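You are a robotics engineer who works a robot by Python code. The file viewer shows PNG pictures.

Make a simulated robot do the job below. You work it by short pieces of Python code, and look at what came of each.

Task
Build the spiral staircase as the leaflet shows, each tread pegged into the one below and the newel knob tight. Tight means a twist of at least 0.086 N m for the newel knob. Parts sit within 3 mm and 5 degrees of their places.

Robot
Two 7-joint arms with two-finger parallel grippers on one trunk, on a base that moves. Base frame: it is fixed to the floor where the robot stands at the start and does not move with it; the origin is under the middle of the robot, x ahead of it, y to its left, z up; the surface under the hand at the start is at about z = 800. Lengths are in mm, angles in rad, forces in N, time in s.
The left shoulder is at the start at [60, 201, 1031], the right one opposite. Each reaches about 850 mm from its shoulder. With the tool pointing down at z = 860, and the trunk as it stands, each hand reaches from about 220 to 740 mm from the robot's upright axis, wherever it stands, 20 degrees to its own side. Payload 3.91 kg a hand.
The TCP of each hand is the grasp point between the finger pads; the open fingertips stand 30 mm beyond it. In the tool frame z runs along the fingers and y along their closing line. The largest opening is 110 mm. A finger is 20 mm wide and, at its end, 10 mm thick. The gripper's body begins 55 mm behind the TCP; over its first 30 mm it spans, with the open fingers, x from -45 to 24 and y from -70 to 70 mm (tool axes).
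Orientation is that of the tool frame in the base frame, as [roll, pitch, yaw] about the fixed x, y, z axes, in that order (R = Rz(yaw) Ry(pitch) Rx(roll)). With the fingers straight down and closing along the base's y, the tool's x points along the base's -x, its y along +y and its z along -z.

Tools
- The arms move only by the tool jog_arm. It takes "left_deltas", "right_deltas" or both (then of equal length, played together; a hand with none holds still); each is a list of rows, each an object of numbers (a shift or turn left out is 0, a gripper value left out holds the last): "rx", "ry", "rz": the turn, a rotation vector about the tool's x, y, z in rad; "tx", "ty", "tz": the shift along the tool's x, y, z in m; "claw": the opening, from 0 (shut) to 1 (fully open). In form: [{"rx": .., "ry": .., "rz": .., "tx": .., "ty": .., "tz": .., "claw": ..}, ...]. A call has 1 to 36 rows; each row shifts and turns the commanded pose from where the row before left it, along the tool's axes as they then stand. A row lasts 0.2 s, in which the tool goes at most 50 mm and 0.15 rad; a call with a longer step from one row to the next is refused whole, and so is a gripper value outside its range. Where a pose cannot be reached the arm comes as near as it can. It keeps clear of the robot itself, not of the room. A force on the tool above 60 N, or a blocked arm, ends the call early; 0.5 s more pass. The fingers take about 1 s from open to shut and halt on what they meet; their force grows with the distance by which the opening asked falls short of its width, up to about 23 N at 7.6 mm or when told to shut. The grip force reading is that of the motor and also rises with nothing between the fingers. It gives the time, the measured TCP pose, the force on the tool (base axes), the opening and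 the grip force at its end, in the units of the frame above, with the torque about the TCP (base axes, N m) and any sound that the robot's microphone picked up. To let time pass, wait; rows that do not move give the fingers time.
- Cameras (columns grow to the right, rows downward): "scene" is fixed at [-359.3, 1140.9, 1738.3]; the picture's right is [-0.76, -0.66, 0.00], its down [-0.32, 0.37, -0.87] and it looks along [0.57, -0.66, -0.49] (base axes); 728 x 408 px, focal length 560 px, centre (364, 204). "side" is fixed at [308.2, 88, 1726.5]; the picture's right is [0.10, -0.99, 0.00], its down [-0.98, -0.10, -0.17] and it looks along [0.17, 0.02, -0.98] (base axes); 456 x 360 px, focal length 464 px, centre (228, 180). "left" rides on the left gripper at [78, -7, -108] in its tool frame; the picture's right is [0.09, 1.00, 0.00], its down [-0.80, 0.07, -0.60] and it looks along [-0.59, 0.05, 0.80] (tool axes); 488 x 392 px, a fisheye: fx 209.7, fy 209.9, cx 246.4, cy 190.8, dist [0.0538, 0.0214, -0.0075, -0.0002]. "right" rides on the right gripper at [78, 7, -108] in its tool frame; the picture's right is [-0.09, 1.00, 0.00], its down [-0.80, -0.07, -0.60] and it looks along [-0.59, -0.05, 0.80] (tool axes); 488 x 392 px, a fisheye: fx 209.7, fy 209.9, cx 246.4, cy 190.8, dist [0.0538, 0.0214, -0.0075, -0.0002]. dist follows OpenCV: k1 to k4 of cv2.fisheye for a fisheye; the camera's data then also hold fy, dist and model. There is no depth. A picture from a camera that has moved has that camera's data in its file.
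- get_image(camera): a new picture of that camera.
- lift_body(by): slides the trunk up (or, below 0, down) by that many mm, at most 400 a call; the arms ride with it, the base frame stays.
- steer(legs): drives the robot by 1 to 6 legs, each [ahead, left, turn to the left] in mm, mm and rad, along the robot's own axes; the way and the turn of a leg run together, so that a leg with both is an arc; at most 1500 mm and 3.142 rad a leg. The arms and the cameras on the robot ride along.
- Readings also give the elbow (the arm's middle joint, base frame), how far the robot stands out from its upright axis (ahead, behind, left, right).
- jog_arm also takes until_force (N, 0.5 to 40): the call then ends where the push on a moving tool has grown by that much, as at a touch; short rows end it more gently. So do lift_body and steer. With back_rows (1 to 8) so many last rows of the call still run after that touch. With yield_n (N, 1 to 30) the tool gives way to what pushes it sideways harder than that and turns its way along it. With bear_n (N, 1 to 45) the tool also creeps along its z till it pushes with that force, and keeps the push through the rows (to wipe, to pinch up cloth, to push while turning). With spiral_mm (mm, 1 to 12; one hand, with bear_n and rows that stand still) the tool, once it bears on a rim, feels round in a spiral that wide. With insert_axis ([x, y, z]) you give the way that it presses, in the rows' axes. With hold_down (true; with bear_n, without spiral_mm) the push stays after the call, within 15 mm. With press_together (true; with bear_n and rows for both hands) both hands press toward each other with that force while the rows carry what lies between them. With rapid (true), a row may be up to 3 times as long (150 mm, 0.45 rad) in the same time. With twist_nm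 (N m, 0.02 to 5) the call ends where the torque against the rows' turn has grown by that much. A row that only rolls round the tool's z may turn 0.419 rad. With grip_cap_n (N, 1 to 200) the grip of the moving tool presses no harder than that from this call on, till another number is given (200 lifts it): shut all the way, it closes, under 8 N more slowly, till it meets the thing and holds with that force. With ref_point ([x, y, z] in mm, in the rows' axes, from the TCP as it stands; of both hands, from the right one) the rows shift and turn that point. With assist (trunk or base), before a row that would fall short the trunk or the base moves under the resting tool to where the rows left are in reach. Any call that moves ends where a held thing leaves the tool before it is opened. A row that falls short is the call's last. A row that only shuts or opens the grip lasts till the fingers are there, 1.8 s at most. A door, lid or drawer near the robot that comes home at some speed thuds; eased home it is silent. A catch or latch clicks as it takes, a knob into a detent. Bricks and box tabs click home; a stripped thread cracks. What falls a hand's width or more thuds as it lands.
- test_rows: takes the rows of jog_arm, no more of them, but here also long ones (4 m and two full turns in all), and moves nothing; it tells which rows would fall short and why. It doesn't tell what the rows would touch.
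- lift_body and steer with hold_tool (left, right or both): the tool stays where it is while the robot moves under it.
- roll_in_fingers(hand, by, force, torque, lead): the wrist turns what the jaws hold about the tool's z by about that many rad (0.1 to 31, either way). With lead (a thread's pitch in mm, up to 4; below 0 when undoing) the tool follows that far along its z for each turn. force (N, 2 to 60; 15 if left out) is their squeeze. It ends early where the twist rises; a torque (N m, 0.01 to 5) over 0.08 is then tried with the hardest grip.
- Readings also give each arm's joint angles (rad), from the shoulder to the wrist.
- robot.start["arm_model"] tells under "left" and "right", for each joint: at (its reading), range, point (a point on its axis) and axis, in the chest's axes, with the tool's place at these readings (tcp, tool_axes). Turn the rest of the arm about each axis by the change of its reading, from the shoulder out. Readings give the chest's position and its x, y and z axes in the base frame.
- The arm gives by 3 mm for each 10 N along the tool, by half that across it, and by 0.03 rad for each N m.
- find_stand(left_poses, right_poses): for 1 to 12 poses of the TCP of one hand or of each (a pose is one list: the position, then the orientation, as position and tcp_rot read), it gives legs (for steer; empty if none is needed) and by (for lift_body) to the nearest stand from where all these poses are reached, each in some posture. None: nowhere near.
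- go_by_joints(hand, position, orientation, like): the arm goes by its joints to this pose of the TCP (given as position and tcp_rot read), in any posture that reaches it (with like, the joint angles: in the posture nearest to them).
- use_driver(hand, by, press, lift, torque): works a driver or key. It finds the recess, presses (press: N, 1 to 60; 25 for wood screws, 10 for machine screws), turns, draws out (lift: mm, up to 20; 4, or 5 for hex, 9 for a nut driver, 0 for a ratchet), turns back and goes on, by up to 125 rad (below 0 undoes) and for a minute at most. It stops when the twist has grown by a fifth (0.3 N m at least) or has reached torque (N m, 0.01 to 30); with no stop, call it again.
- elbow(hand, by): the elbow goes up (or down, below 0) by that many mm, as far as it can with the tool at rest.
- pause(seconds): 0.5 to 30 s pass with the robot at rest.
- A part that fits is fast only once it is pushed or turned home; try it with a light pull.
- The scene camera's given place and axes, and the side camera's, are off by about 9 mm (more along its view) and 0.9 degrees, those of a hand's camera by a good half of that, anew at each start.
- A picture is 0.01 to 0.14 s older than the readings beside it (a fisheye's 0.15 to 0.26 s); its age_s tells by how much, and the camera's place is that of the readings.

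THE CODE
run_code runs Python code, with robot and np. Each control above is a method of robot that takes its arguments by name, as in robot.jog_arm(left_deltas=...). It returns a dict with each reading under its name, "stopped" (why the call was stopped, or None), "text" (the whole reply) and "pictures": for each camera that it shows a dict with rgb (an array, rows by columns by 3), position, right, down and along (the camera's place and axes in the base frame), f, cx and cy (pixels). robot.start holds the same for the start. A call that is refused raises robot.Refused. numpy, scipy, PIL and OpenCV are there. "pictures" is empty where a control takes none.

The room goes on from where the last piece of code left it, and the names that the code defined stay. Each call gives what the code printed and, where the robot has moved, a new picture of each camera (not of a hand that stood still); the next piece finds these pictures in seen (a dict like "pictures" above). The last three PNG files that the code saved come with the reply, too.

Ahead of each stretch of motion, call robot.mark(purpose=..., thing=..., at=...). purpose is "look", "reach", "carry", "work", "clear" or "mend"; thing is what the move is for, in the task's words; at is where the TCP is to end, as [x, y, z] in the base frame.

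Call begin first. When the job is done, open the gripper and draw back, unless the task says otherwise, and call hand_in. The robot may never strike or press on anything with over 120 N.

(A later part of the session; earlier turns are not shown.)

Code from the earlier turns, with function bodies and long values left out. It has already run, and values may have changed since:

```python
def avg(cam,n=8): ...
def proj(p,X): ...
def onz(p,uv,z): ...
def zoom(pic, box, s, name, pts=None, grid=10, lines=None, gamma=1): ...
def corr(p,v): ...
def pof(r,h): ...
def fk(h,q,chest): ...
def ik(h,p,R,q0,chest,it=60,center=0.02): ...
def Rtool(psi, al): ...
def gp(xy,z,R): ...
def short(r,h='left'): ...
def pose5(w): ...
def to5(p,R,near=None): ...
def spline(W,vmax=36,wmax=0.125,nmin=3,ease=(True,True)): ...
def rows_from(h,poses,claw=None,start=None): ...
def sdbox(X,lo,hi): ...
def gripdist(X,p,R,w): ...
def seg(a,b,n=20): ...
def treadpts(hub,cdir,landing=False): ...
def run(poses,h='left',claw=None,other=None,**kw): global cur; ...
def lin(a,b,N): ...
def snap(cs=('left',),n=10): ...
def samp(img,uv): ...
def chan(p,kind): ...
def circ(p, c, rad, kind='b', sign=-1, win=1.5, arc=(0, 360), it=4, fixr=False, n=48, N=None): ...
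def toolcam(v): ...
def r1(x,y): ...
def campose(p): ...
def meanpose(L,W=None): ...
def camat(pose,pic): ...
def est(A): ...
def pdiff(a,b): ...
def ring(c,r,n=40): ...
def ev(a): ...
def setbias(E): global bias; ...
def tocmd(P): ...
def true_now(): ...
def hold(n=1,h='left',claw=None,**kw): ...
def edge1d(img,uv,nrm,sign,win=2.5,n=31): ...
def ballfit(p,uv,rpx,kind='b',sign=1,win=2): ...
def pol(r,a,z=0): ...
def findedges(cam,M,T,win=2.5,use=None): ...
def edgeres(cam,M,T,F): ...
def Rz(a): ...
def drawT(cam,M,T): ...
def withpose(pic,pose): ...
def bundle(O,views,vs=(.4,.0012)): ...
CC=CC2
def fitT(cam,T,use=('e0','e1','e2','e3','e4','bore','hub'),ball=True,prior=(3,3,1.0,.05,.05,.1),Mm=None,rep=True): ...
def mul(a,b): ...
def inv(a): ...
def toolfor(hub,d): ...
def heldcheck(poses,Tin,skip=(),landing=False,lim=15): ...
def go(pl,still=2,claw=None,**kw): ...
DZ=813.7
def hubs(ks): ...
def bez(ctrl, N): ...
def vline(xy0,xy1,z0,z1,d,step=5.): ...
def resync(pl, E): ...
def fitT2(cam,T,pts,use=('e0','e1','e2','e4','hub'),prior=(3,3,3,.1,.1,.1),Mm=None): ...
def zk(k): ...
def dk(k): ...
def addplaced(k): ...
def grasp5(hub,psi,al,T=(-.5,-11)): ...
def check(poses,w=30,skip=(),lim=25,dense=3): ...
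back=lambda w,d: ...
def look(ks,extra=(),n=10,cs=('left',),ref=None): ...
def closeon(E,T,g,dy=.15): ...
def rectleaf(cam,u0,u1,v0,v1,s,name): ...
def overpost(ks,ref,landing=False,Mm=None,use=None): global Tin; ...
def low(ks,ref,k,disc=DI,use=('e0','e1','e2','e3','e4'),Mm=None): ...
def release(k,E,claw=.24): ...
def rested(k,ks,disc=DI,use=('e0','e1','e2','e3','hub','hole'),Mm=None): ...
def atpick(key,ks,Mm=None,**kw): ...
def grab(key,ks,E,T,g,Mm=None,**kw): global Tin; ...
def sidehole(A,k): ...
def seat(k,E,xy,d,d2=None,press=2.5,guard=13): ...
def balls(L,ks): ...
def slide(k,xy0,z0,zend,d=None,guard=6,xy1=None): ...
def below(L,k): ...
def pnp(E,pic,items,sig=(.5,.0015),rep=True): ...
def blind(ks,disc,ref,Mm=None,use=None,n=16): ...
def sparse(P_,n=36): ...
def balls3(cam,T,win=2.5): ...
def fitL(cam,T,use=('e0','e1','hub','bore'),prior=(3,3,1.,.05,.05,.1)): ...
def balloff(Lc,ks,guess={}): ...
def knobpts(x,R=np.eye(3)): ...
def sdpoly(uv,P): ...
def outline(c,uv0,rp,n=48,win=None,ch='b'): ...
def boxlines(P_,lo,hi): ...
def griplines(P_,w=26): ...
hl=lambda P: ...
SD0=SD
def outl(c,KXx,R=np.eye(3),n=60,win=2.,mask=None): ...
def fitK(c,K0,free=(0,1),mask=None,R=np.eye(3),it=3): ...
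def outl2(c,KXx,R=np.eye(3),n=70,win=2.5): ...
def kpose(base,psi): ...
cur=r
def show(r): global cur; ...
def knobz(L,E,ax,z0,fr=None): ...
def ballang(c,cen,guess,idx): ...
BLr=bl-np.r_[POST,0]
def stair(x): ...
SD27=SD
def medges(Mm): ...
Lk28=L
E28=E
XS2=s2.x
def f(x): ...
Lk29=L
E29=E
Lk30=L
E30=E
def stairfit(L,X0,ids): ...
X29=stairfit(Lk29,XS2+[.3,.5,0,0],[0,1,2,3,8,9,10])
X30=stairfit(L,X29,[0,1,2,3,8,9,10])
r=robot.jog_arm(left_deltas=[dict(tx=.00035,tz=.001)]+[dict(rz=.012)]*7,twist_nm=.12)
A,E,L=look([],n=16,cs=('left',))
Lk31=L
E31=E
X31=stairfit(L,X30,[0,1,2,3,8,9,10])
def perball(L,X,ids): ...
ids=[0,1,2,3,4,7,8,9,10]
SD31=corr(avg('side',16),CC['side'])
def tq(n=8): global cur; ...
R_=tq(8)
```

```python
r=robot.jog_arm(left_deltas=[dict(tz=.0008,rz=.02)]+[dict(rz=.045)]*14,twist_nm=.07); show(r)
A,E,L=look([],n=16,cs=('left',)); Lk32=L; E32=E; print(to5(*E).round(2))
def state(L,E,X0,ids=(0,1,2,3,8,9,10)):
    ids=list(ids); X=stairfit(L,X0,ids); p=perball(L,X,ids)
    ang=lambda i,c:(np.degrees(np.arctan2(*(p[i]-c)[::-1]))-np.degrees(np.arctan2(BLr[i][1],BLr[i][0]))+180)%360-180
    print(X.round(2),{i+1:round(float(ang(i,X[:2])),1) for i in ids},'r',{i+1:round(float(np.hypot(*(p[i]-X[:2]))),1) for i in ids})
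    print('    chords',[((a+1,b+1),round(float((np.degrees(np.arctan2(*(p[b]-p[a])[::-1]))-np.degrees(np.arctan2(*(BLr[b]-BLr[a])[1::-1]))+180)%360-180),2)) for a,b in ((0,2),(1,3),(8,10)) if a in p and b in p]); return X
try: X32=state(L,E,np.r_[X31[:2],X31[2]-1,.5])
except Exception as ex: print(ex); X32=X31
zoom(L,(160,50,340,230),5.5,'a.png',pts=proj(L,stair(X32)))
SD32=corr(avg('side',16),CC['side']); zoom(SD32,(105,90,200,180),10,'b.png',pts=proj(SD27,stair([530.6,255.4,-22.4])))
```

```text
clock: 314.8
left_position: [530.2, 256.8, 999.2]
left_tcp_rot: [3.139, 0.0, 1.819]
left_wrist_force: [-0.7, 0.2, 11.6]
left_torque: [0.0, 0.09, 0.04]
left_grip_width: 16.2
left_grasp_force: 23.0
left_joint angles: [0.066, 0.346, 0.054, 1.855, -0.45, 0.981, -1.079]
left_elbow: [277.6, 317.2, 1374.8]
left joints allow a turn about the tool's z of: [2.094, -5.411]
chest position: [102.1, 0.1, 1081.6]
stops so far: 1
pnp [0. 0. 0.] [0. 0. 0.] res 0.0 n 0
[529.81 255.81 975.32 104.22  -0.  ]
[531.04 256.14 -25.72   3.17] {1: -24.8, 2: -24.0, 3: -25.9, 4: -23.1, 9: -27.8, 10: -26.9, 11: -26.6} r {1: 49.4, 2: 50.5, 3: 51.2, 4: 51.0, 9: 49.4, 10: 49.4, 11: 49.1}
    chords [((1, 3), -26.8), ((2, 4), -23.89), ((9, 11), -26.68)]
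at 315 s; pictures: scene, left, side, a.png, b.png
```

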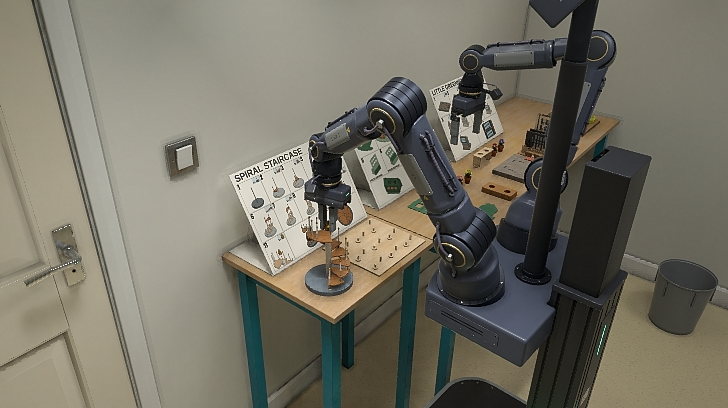

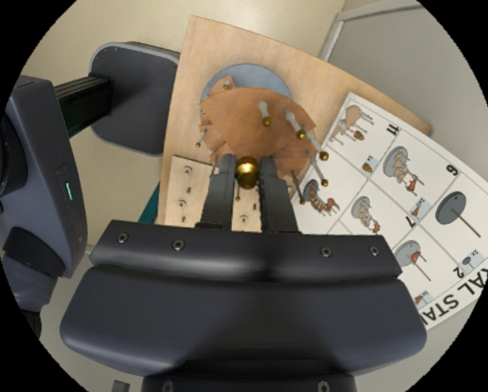

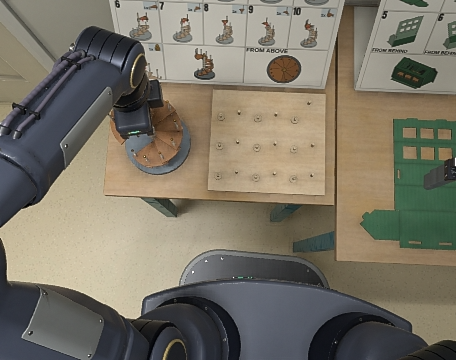

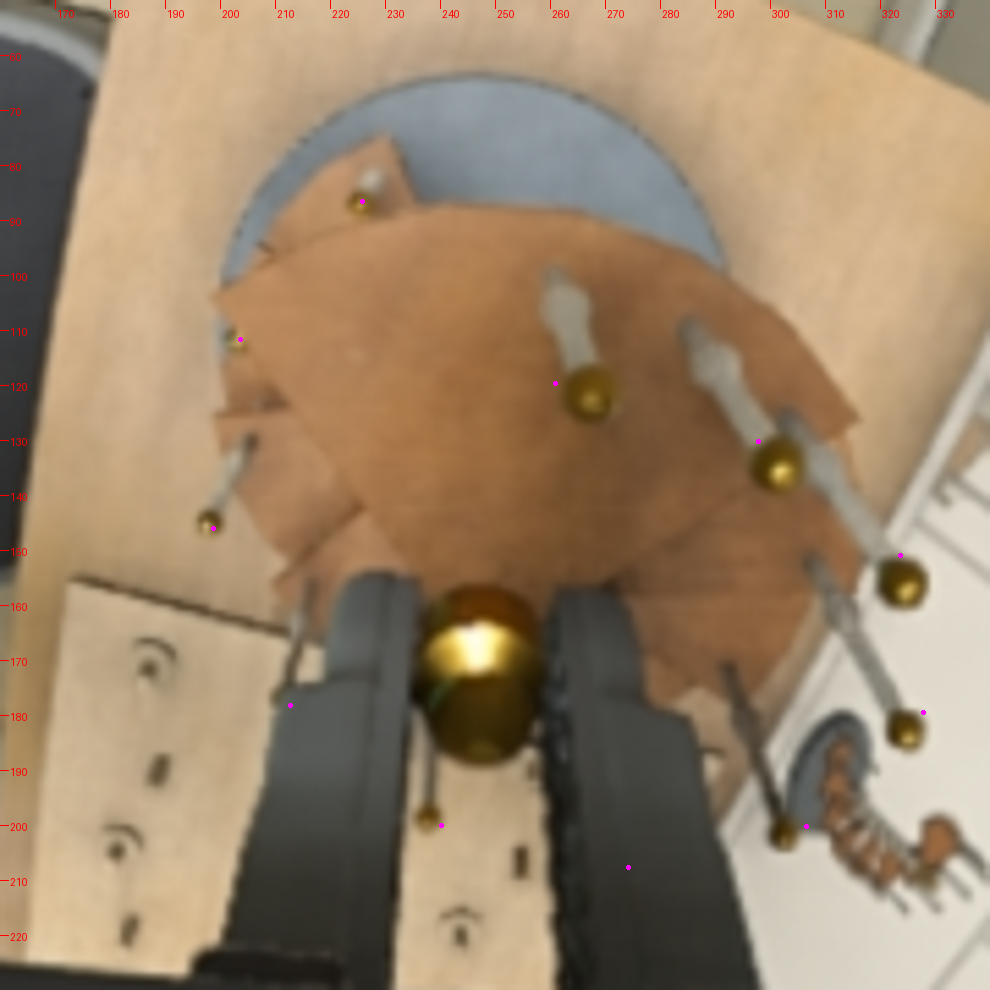

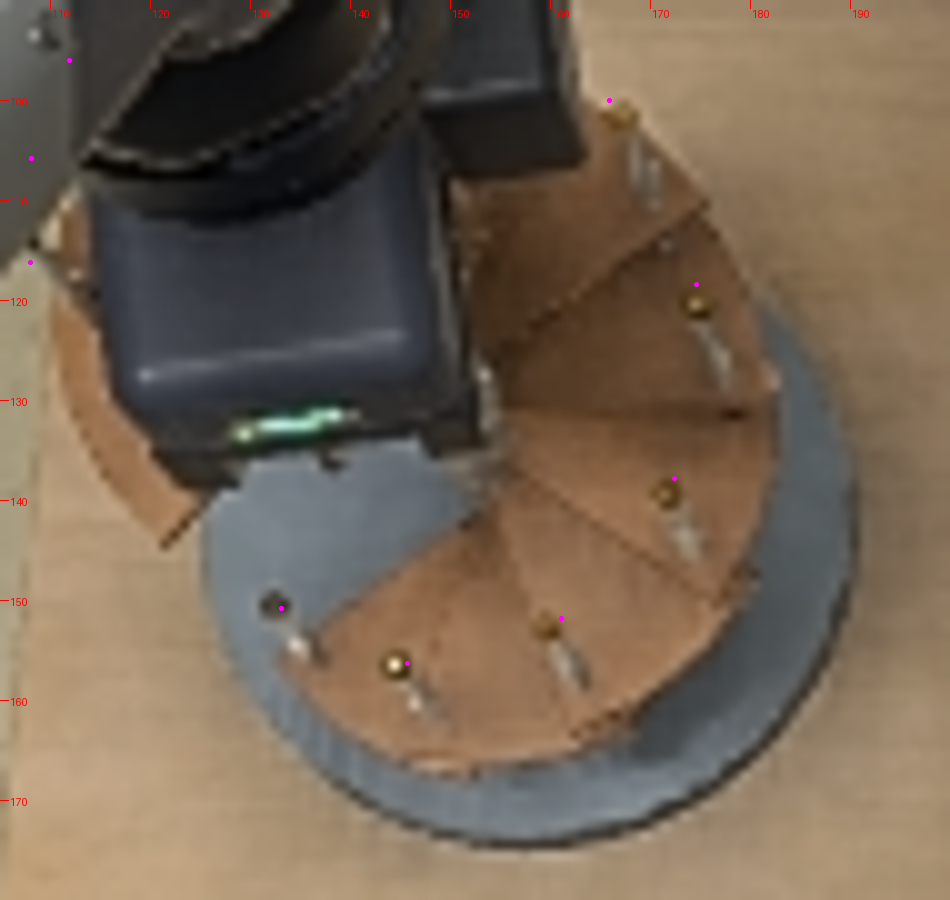

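```python
def manual(L,G,cen):
    out={}
    for i,uv in G.items():
        B=ballfit(L,np.array(uv,float),2.6*L['f']/np.linalg.norm(stair([530,255,-25])[i]-L['position']),win=1.8); p=np.ravel(onz(L,B[0],BLr[i][2]))[:2]-cen
        out[i+1]=(round(float((np.degrees(np.arctan2(p[1],p[0]))-np.degrees(np.arctan2(BLr[i][1],BLr[i][0]))+180)%360-180),1),round(float(np.hypot(*p)),1))
    print(out); return out
K_,o_=knobz(L,E,[530.6,255.6],967.3)
psi=to5(*E)[3]; dc=circ(L,[530,255.5,DZ],65.3,'rb',1,win=3,arc=(psi-45,psi+45),n=80,fixr=True)[0]; print(dc)
G3={0:(225.7,86.6),2:(198,144.7),4:(237.8,198.6),6:(302.6,201.4),7:(324.6,182.6),8:(324,156),9:(301.3,134.3),10:(267.2,121.5)}
manual(L,G3,K_[:2]); manual(L,G3,dc[:2])
# side camera, same method in three states
def sideang(S_,G,cen=None):
    c=circ(S_,[528,253,DZ],65.3,'rb',1,win=3,arc=(170,290),n=80,fixr=True)[0][:2]; print('disc',c.round(2)); return manual(S_,G,c+np.array([1.67,1.28]))
sideang(SD0,{0:(144.6,157.2),1:(159.5,156.6),2:(173.3,145.6),3:(179.3,127.6),4:(174.6,108.3),5:(160,93.6),6:(139.6,87.8),7:(120.5,93.4),8:(109,108.4),9:(109.3,119.3),10:(113.5,128.6)})
sideang(SD27,{0:(133,151),1:(145.4,156.4),2:(161.3,152.3),3:(172.5,137.7),4:(174.5,118.2),5:(165.4,100.3)})
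sideang(SD32,{0:(132.4,150.4),1:(144.5,156.3),2:(159.8,152.6),3:(171.7,139.3),4:(174.7,120.6),5:(167,101.5)})
R_=tq(4)
```

```text
knob [529.82 255.4  968.99] bias 0.04 in tool [-0.4  -0.1  30.32]
[529.701 255.574 813.7  ]
{1: (-26.3, 49.0), 3: (-25.6, 50.0), 5: (-26.8, 50.8), 7: (-30.0, 51.3), 8: (-30.8, 50.5), 9: (-31.8, 49.7), 10: (-31.7, 49.3), 11: (-31.1, 49.0)}
{1: (-26.3, 48.8), 3: (-25.4, 50.0), 5: (-26.7, 50.9), 7: (-30.1, 51.4), 8: (-31.1, 50.6), 9: (-32.0, 49.7), 10: (-31.9, 49.2), 11: (-31.2, 48.8)}
disc [528.48 250.26]
{1: (2.4, 49.7), 2: (1.9, 52.6), 3: (2.2, 52.5), 4: (-0.8, 51.1), 5: (-1.0, 51.4), 6: (-1.3, 50.4), 7: (0.2, 52.0), 8: (-2.6, 51.8), 9: (2.6, 50.1), 10: (2.3, 52.1), 11: (1.9, 52.5)}
disc [527.56 254.04]
{1: (-22.6, 48.8), 2: (-23.4, 48.7), 3: (-24.1, 49.6), 4: (-21.2, 51.6), 5: (-20.2, 49.9), 6: (-21.7, 49.9)}
disc [527.54 254.11]
{1: (-24.9, 49.4), 2: (-25.3, 48.9), 3: (-24.4, 50.4), 4: (-24.6, 50.2), 5: (-103.5, 5663.3), 6: (-25.7, 50.1)}
Tz [-0.01  0.06  0.03  0.02] mean [0.017 0.108 0.025] F [-0.5   0.24 10.52] [-0.35  0.93 10.67]
at 317 s; pictures: scene, side
```

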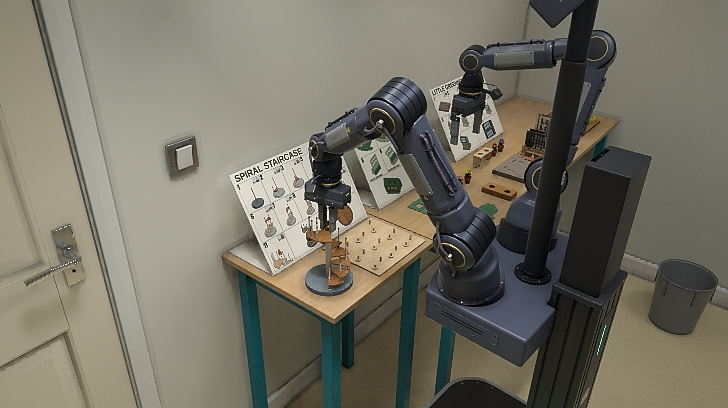

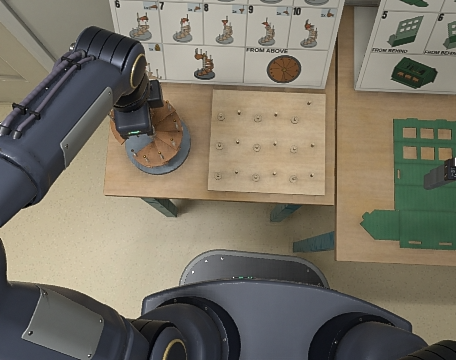

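```python
r=robot.jog_arm(left_deltas=[dict(rz=.04)]*16,twist_nm=.08); show(r)
A,E,L=look([],n=16,cs=('left',)); Lk33=L; E33=E; print(to5(*E).round(2))
tw=lambda c,a1,a9:np.array([BLr[i]@Rz(a1+(a9-a1)*min(i,8)/8).T for i in range(11)])+[c[0],c[1],0]
zoom(L,(160,50,340,230),5.5,'a.png',pts=proj(L,tw([529.8,255.5],-25.5,-31.7)))
SD33=corr(avg('side',16),CC['side']); zoom(SD33,(105,90,200,180),10,'b.png',pts=proj(SD27,stair([530.6,255.4,-22.4])))
```

```text
clock: 322.7
left_position: [530.2, 256.7, 999.1]
left_tcp_rot: [-3.14, -0.004, 1.178]
left_wrist_force: [-1.5, 1.0, 10.3]
left_torque: [-0.01, 0.09, 0.02]
left_grip_width: 16.2
left_grasp_force: 23.0
left_joint angles: [0.152, 0.349, 0.162, 1.855, -0.494, 0.998, -1.681]
left_elbow: [276.6, 328.2, 1371.5]
left joints allow a turn about the tool's z of: [1.396, -6.109]
chest position: [102.0, 0.1, 1081.5]
stops so far: 1
pnp [0. 0. 0.] [0. 0. 0.] res 0.0 n 0
[529.19 255.67 974.52  67.59   0.24]
at 323 s; pictures: scene, left, side, a.png, b.png
```

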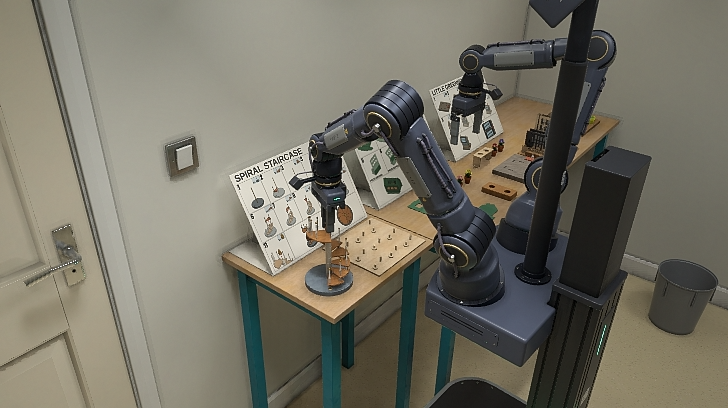

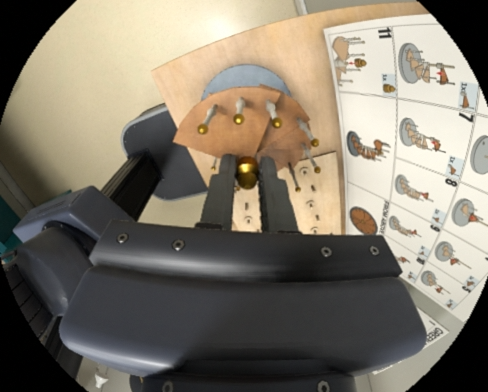

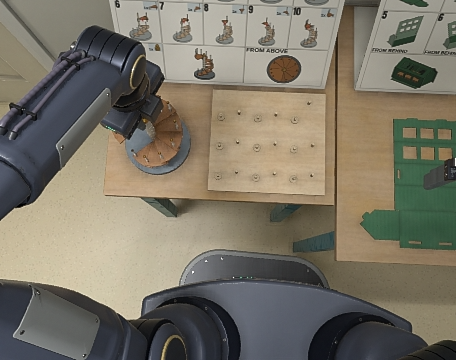

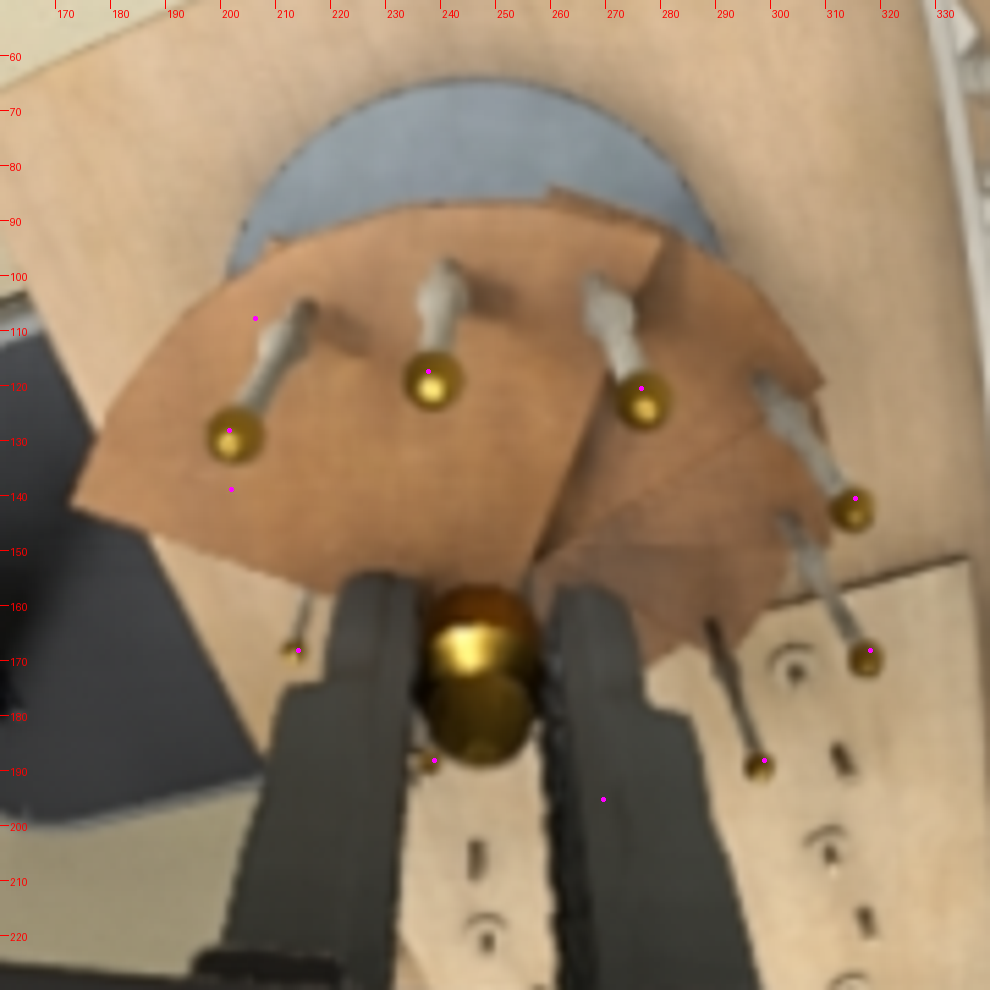

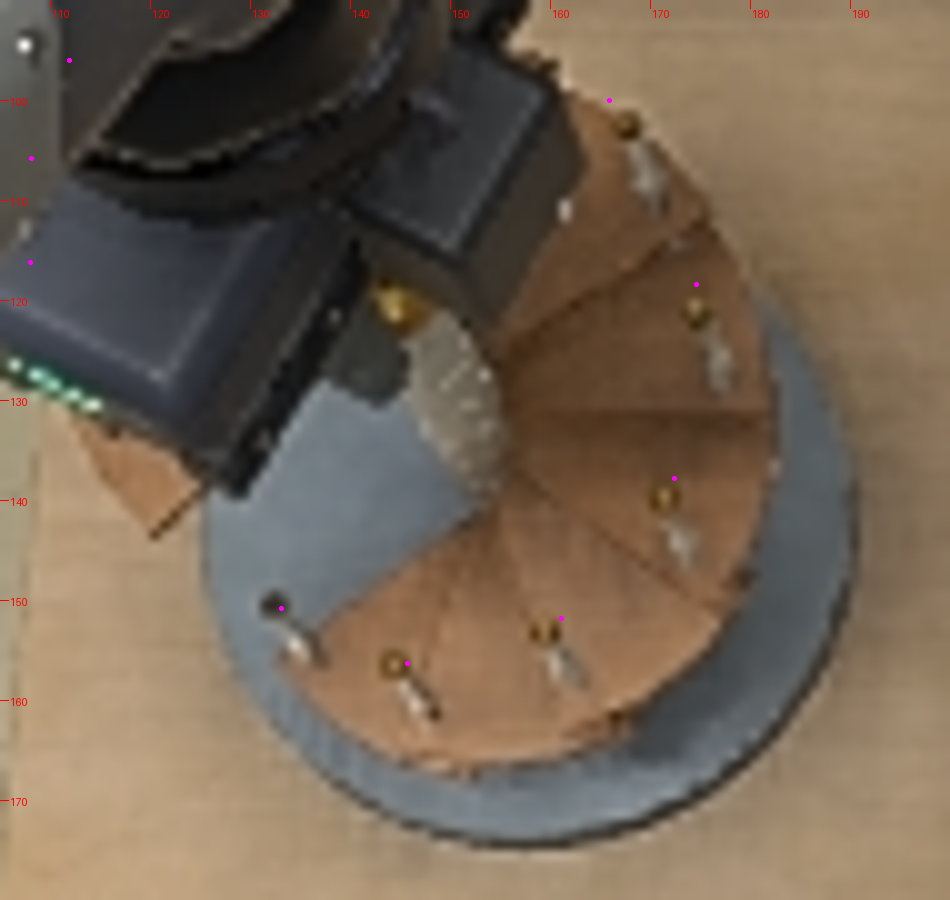

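```python
r=robot.jog_arm(left_deltas=[dict(rz=.05)]*21,twist_nm=.08); show(r)
A,E,L=look([],n=16,cs=('left',)); Lk34=L; E34=E; print(to5(*E).round(2))
zoom(L,(160,50,340,230),5.5,'a.png',pts=proj(L,tw([529.8,255.5],-25.5,-31.7)))
SD34=corr(avg('side',16),CC['side']); zoom(SD34,(105,90,200,180),10,'b.png',pts=proj(SD27,stair([530.6,255.4,-22.4])))
SC34=avg('scene',16); zoom(SC34,(295,205,375,300),11,'c.png',grid=5,gamma=.7)
```

```text
clock: 327.9
left_position: [530.1, 256.9, 998.9]
left_tcp_rot: [-3.138, -0.001, 0.133]
left_wrist_force: [-1.3, 1.7, 8.5]
left_torque: [-0.02, 0.06, 0.09]
left_grip_width: 16.2
left_grasp_force: 22.8
left_joint angles: [0.295, 0.363, 0.34, 1.854, -0.562, 1.026, -2.669]
left_elbow: [275.4, 341.5, 1364.3]
left joints allow a turn about the tool's z of: [0.349, -6.283]
chest position: [102.0, 0.3, 1081.5]
stops so far: 1
pnp [0. 0. 0.] [0. 0. 0.] res 0.0 n 0
[529.09 256.   974.6    7.69   0.09]
at 328 s; pictures: scene, left, side, a.png, b.png, c.png
```

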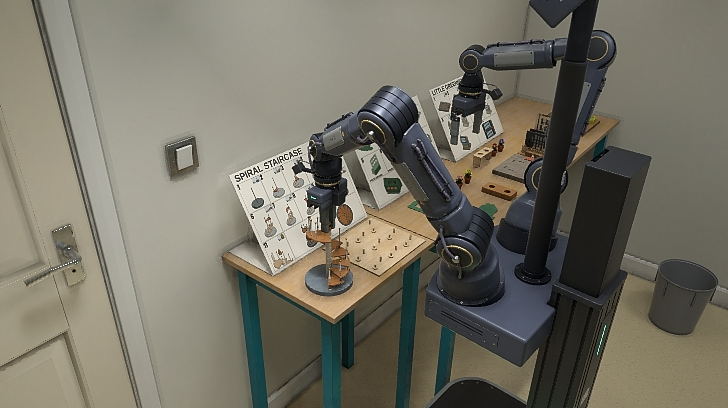

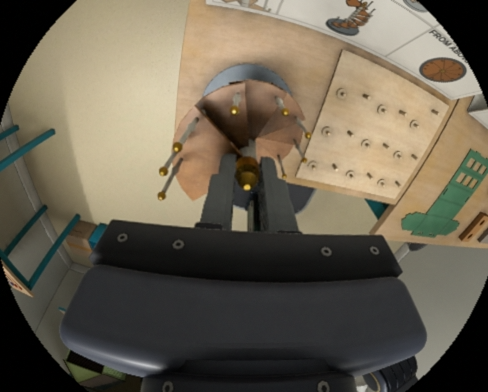

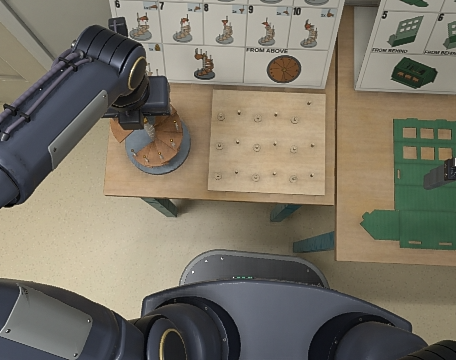

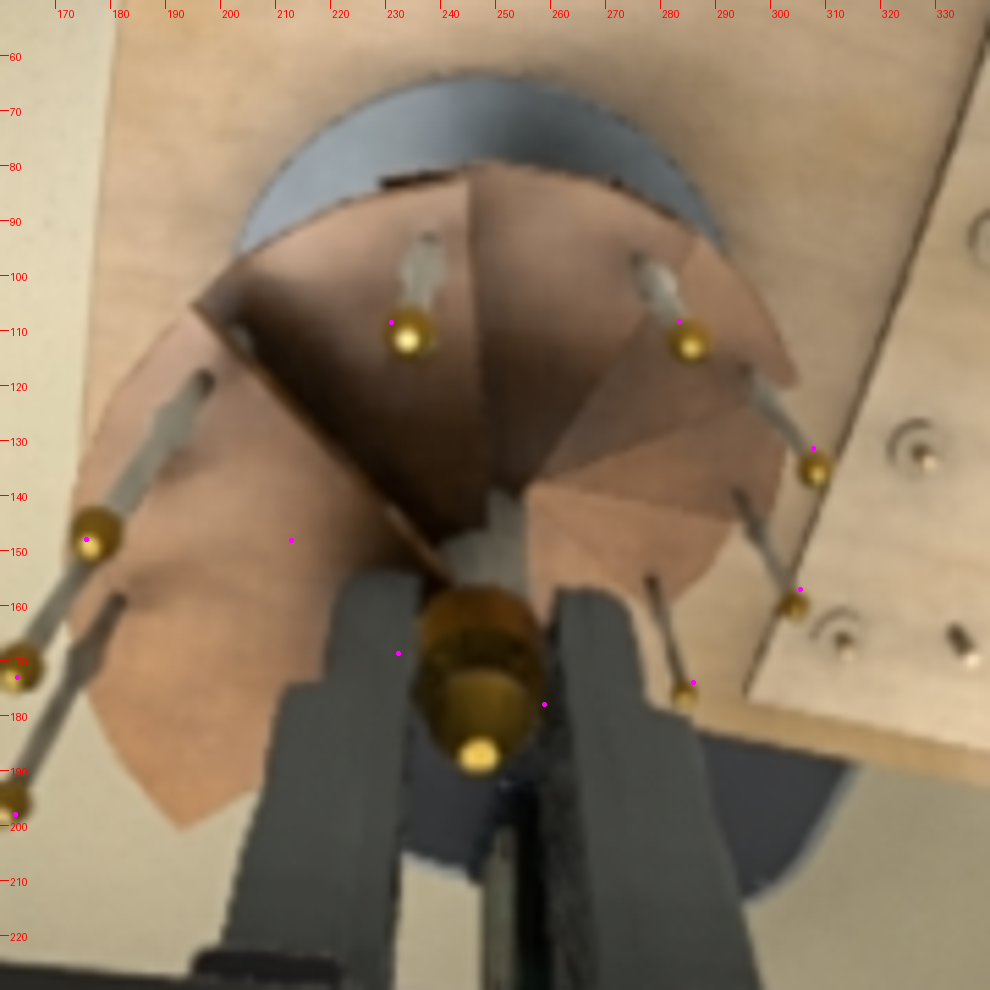

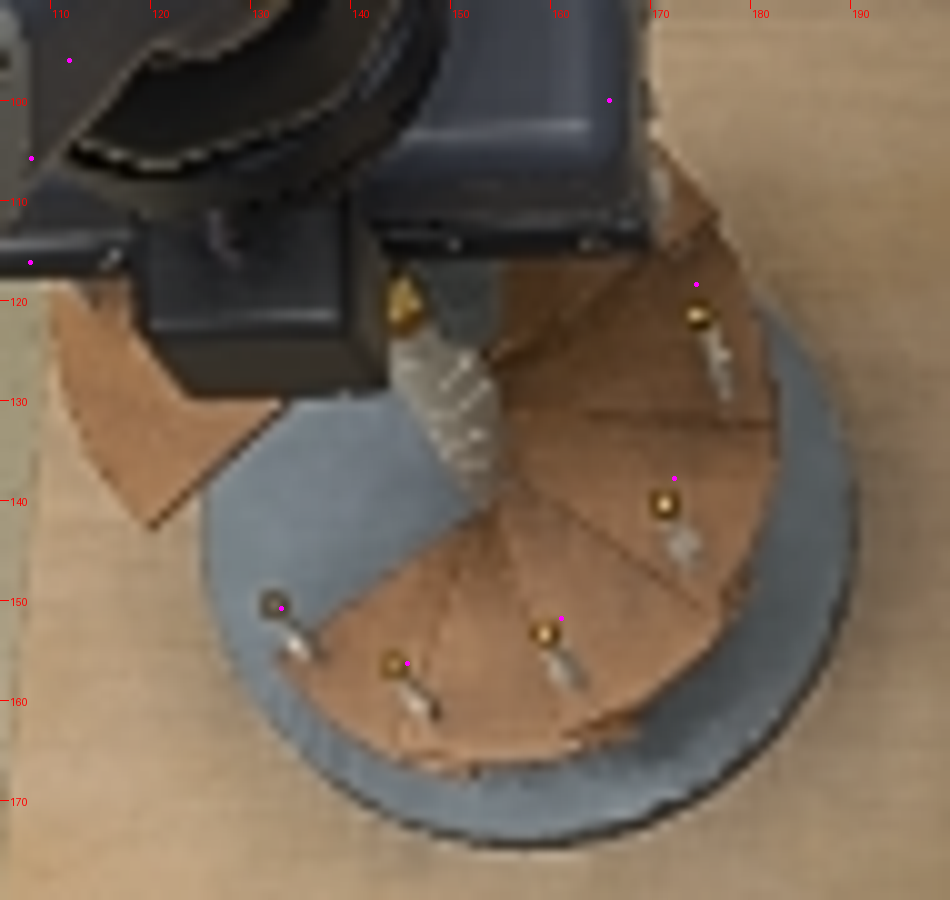

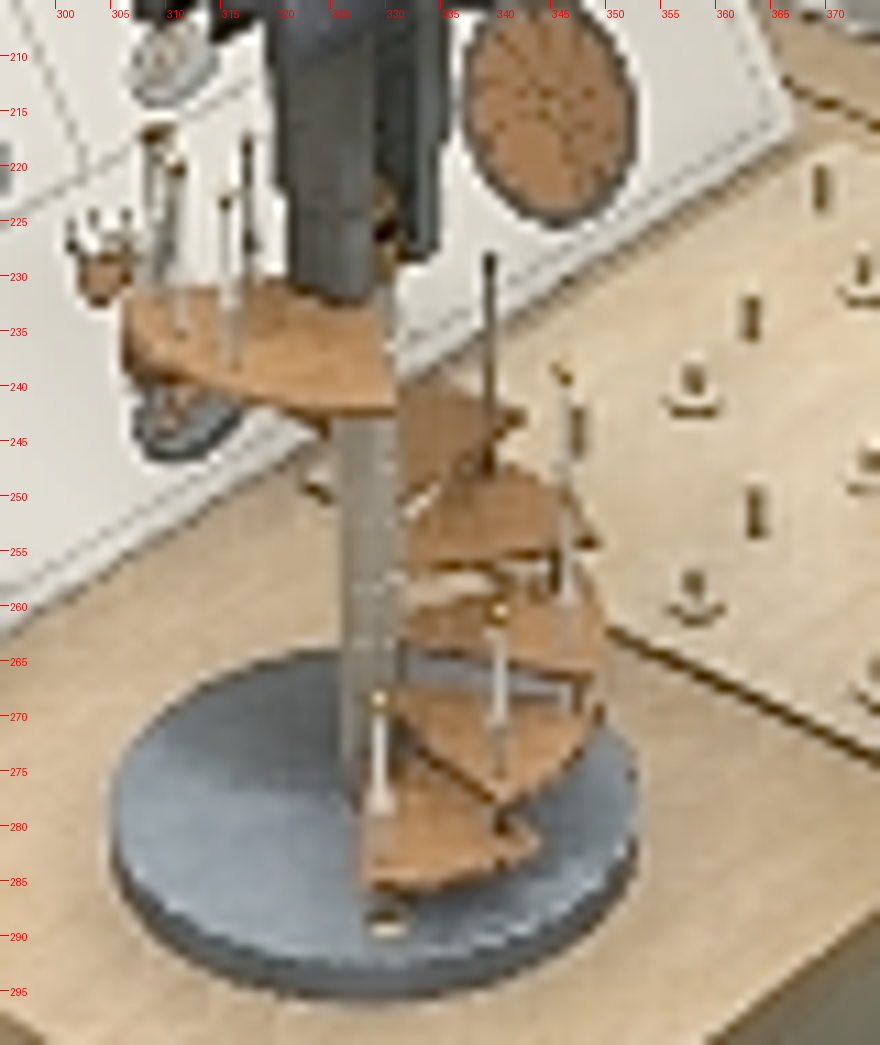

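```python
R_=tq(8)
G4={3:(284.3,175.7),4:(304.3,160),5:(308.4,135.5),6:(285.6,112.3),7:(234,110),8:(177.3,147),9:(163,171.3),10:(161.3,195.7)}
psi=to5(*E)[3]; dc=circ(L,[530,255.5,DZ],65.3,'rb',1,win=3,arc=(psi-45,psi+45),n=80,fixr=True)[0]; print(dc)
K_,o_=knobz(L,E,[528.5,255.6],967.3)
manual(L,G4,K_[:2]); manual(L,G4,dc[:2])
sideang(SD34,{0:(132.4,150.4),1:(144.5,156.3),2:(159.5,153.3),3:(171.4,140.3),4:(174.7,121.5)})
```

```text
Tz [ 0.04  0.06  0.05  0.05  0.03 -0.03  0.03  0.07] mean [0.001 0.03  0.038] F [-1.98  1.25  8.55] [-1.97  1.48  8.17]
[528.948 255.751 813.7  ]
knob [528.44 256.05 967.65] bias -0.18 in tool [-0.65 -0.11 30.96]
{4: (-29.6, 50.5), 5: (-30.7, 50.4), 6: (-32.1, 50.3), 7: (-33.0, 49.8), 8: (-33.5, 49.6), 9: (-34.4, 49.9), 10: (-34.6, 49.8), 11: (-34.9, 49.8)}
{4: (-30.3, 50.5), 5: (-31.3, 50.0), 6: (-32.3, 49.7), 7: (-32.8, 49.3), 8: (-32.9, 49.2), 9: (-33.7, 49.8), 10: (-34.0, 50.0), 11: (-34.3, 50.1)}
disc [527.59 254.06]
{1: (-25.1, 49.4), 2: (-24.5, 50.0), 3: (-25.8, 50.4), 4: (-26.5, 49.9), 5: (-29.6, 50.3)}
at 332 s; pictures: scene, side
```

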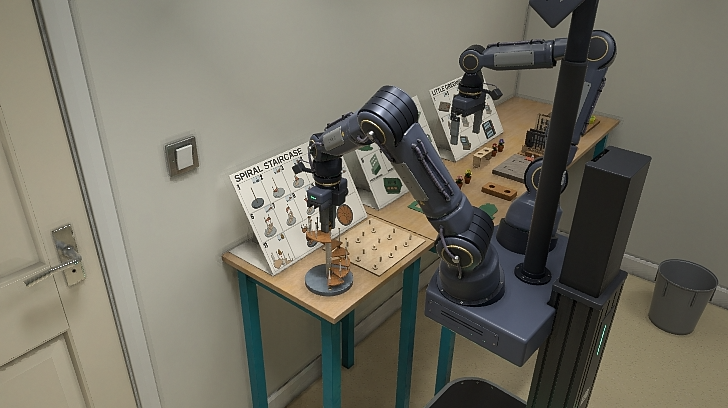

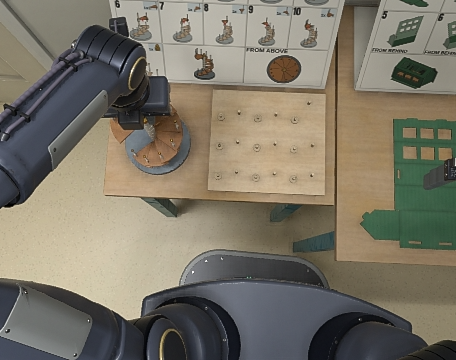

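```python
d=E[1].T@np.array([-.3,.2,0])/1000
r=robot.jog_arm(left_deltas=[dict(tz=-.0015,tx=float(d[0]),ty=float(d[1])),dict(tz=-.0015),dict(tz=-.001),dict(tz=-.0005),{},{},{}]); show(r)
A,E,L=look([],n=16,cs=('left',)); Lk35=L; E35=E; print(to5(*E).round(2))
for Lc in (Lk34,Lk35):
    print([ballfit(Lc,np.array(G4[i],float),4,win=2.5)[0].round(2) for i in (5,6,7,8,9,10)])
```

```text
clock: 333.4
left_position: [530.1, 257.1, 998.6]
left_tcp_rot: [-3.139, -0.004, 0.132]
left_wrist_force: [2.1, -0.9, -0.2]
left_mean force: [0.98, -0.44, -0.45]
left_torque: [0.03, -0.05, 0.04]
left_grip_width: 16.2
left_grasp_force: 22.9
left_joint angles: [0.297, 0.36, 0.34, 1.859, -0.56, 1.025, -2.674]
left_elbow: [274.6, 342.5, 1365.9]
left joints allow a turn about the tool's z of: [0.349, -6.283]
chest position: [103.6, -0.2, 1080.5]
stops so far: 1
pnp [0. 0. 0.] [0. 0. 0.] res 0.0 n 0
[529.42 256.45 974.45   7.44   0.18]
[array([308.31, 135.63]), array([285.39, 112.37]), array([234.06, 110.77]), array([177.3 , 147.28]), array([163.45, 171.58]), array([161.69, 195.83])]
[array([308.98, 131.76]), array([287.  , 113.74]), array([232.48, 108.84]), array([176.63, 148.68]), array([162.29, 175.99]), array([162.45, 200.11])]
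at 333 s; pictures: scene, side
```

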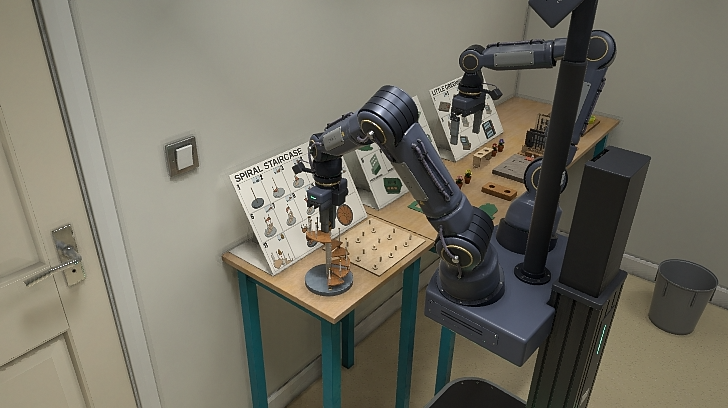

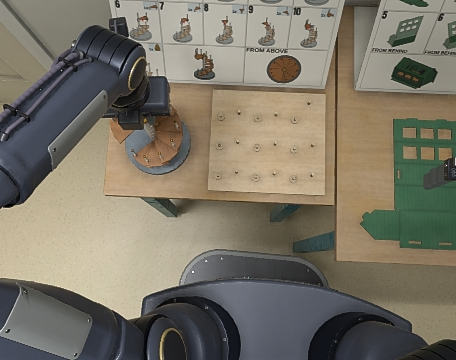

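```python
zoom(Lk35,(150,50,340,230),5.2,'a.png',pts=np.array([ballfit(Lk34,np.array(G4[i],float),4,win=2.5)[0] for i in G4]))
SD35=corr(avg('side',16),CC['side']); zoom(SD35,(105,90,200,180),10,'b.png',pts=proj(SD27,stair([530.6,255.4,-22.4])))
SC35=avg('scene',16); zoom(SC35,(295,205,375,300),11,'c.png',grid=5,gamma=.7)
```

```text
at 333 s; pictures: a.png, b.png, c.png
```

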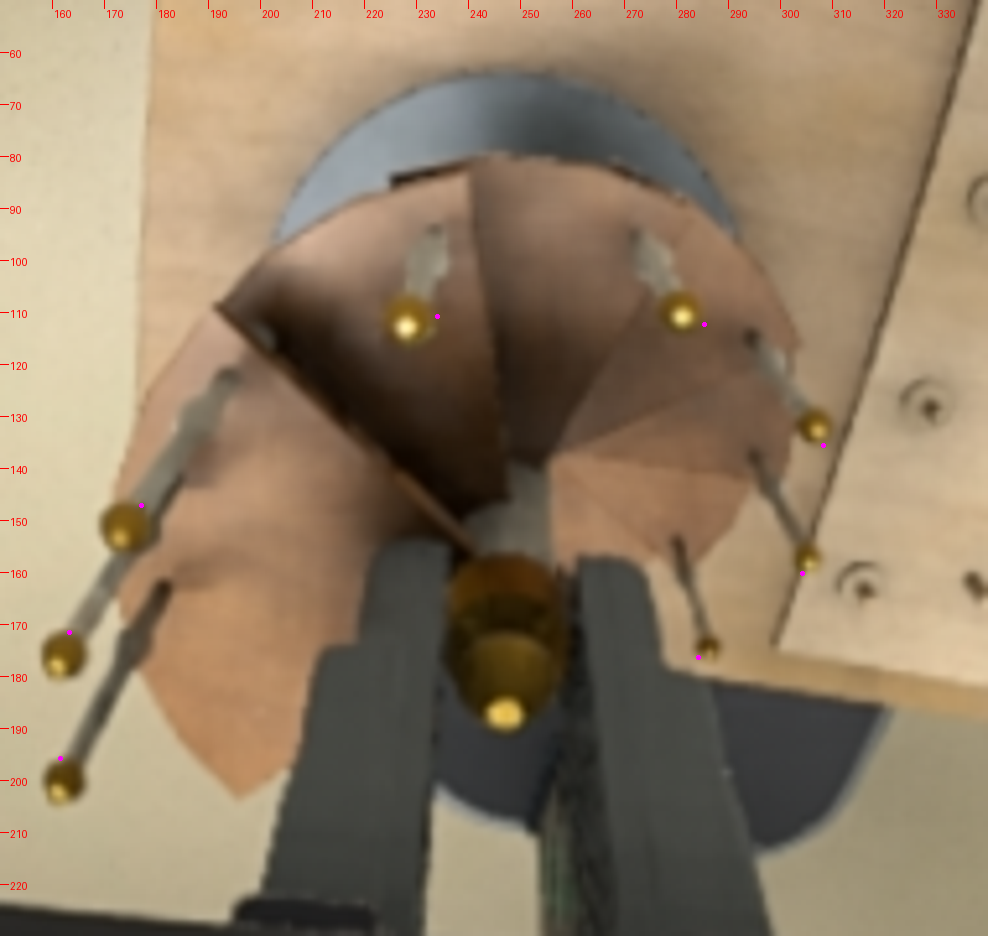

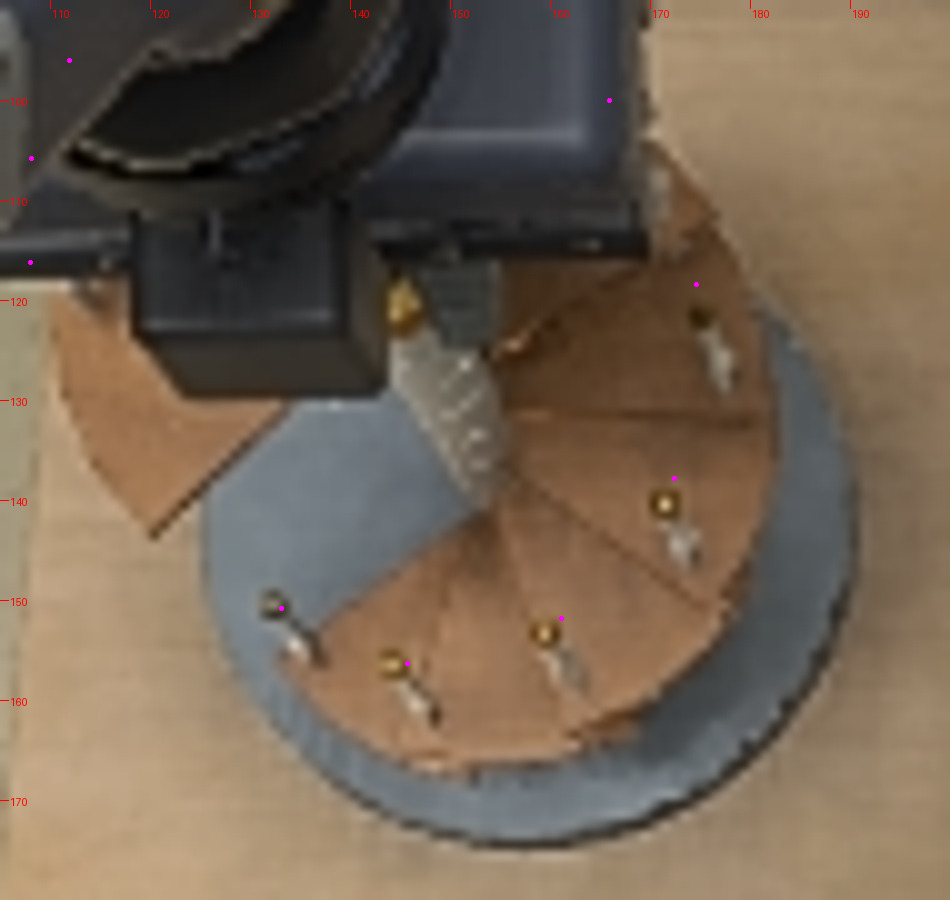

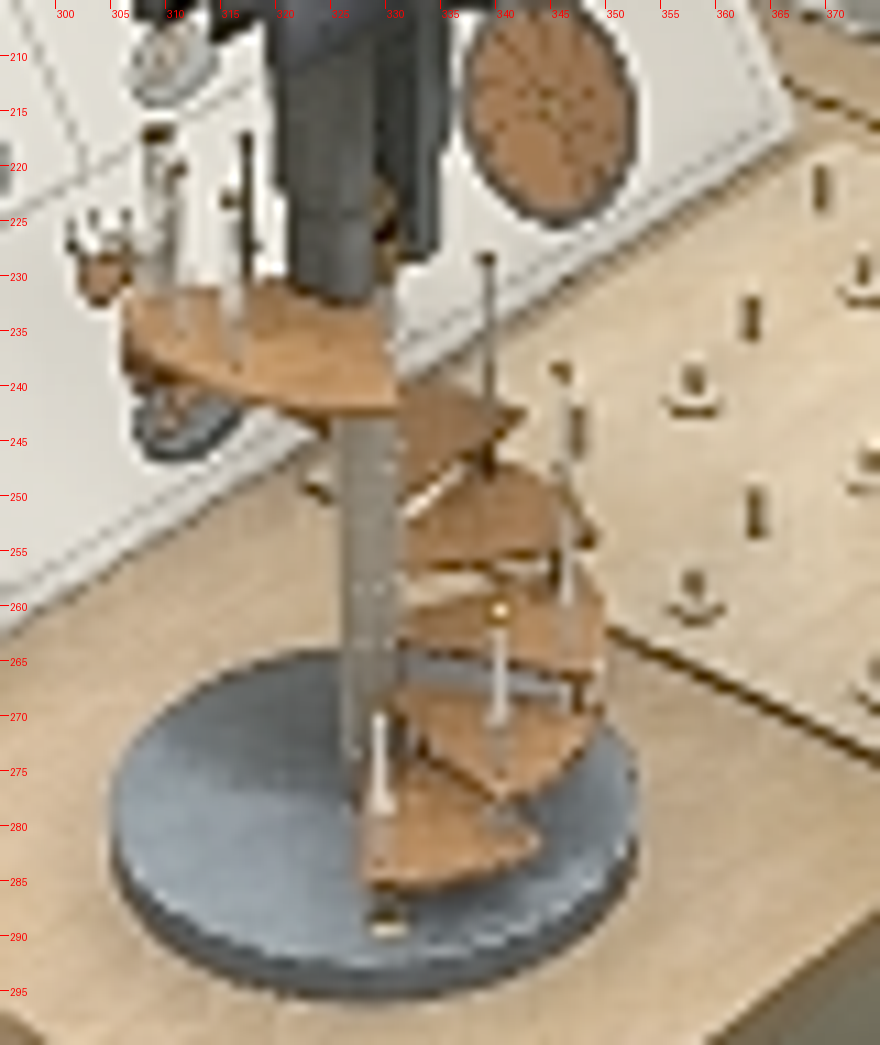

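```python
L=Lk35; G5={3:(286.2,174.4),4:(305.4,157),5:(307,132),6:(281.3,110),7:(228.5,111.5),8:(174,150.8),9:(162.4,175.8),10:(162.4,200)}
psi=to5(*E)[3]; dc=circ(L,[530,255.5,DZ],65.3,'rb',1,win=3,arc=(psi-45,psi+45),n=80,fixr=True)[0]; print(dc)
K_,o_=knobz(L,E,[528.8,256.3],967.3)
manual(L,G5,K_[:2]); manual(L,G5,dc[:2])
# side camera: shifts since the state after the first tightening, by image correlation round each ball
def shift(Sa,Sb,uv,ub,h=3):
    a=chan(Sa,'rb'); b=chan(Sb,'rb')
    out=[]
    for S_,c in ((Sa,uv),(Sb,ub)):
        im=S_['rgb'].astype(float); y=(im[...,1]/(im[...,2]+15)); u0,v0=int(c[0]),int(c[1]); w=y[v0-h:v0+h+1,u0-h:u0+h+1]; w=np.clip(w-np.median(y[v0-5:v0+6,u0-5:u0+6])-.08,0,None)
        vv,uu=np.mgrid[v0-h:v0+h+1,u0-h:u0+h+1]; out.append(np.array([(w*(uu+.5)).sum(),(w*(vv+.5)).sum()])/w.sum())
    return out
Ga={0:(133,151),1:(145.4,156.4),2:(161.3,152.3),3:(172.5,137.7),4:(174.5,118.2)}; Gb={0:(132.4,150.4),1:(144.5,156.3),2:(159.5,153.3),3:(171.4,140.3),4:(175,121.7)}
for i in Ga:
    a,b=shift(SD27,SD35,Ga[i],Gb[i]); pa,pb=[np.ravel(onz(SD27,x,BLr[i][2]))[:2]-[529.2,255.3] for x in (a,b)]
    print(i+1,a.round(1),b.round(1),'turn',np.degrees(np.arctan2(pa[0]*pb[1]-pa[1]*pb[0],pa@pb)).round(1))
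```

```text
[529.655 256.059 813.7  ]
knob [528.79 256.35 967.69] bias -0.07 in tool [-0.65  0.04 30.76]
{4: (-26.9, 50.2), 5: (-27.7, 50.3), 6: (-28.7, 50.2), 7: (-29.5, 49.7), 8: (-29.7, 49.5), 9: (-31.1, 49.8), 10: (-31.4, 49.9), 11: (-31.5, 49.8)}
{4: (-27.9, 50.3), 5: (-28.7, 49.9), 6: (-29.2, 49.4), 7: (-29.4, 48.8), 8: (-29.0, 48.9), 9: (-30.1, 49.6), 10: (-30.3, 50.0), 11: (-30.6, 50.3)}
1 [135.7 154.2] [132.3 150.5] turn -11.2
2 [145.6 156.8] [144.4 156.5] turn -2.6
3 [161.3 152.4] [159.6 153.3] turn -4.0
4 [172.7 138.1] [171.3 140.3] turn -5.4
5 [174.4 118.3] [174.9 121.6] turn -6.9
at 333 s; pictures: none, as the robot has not moved
```

```python
r=robot.jog_arm(left_deltas=[dict(tz=-.0012),{},{},{}]); show(r)
A,E,L=look([],n=16,cs=('left',)); Lk36=L; E36=E; print(to5(*E).round(2))
for Lc in (Lk35,Lk36):
    print([ballfit(Lc,np.array(G5[i],float),4,win=2.5)[0].round(2) for i in (5,6,7,8,9,10)])
```

```text
clock: 334.3
left_position: [530.4, 257.4, 998.7]
left_tcp_rot: [-3.138, 0.002, 0.128]
left_wrist_force: [-0.5, -0.5, -2.8]
left_mean force: [0.49, -0.96, -2.96]
left_torque: [0.03, -0.01, -0.01]
left_grip_width: 16.2
left_grasp_force: 23.6
left_joint angles: [0.297, 0.361, 0.342, 1.854, -0.559, 1.03, -2.677]
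left_elbow: [277.0, 342.6, 1367.5]
left joints allow a turn about the tool's z of: [0.349, -6.283]
chest position: [103.5, -0.1, 1080.5]
stops so far: 1
pnp [0. 0. 0.] [0. 0. 0.] res 0.0 n 0
[529.54 256.06 974.66   7.4   -0.03]
[array([306.89, 132.14]), array([280.95, 110.26]), array([227.84, 112.07]), array([174.76, 151.7 ]), array([162.27, 176.02]), array([162.44, 200.13])]
[array([306.84, 132.13]), array([280.91, 110.28]), array([227.8 , 112.16]), array([174.77, 151.75]), array([162.27, 176.06]), array([162.48, 200.08])]
at 334 s; pictures: scene, side
```

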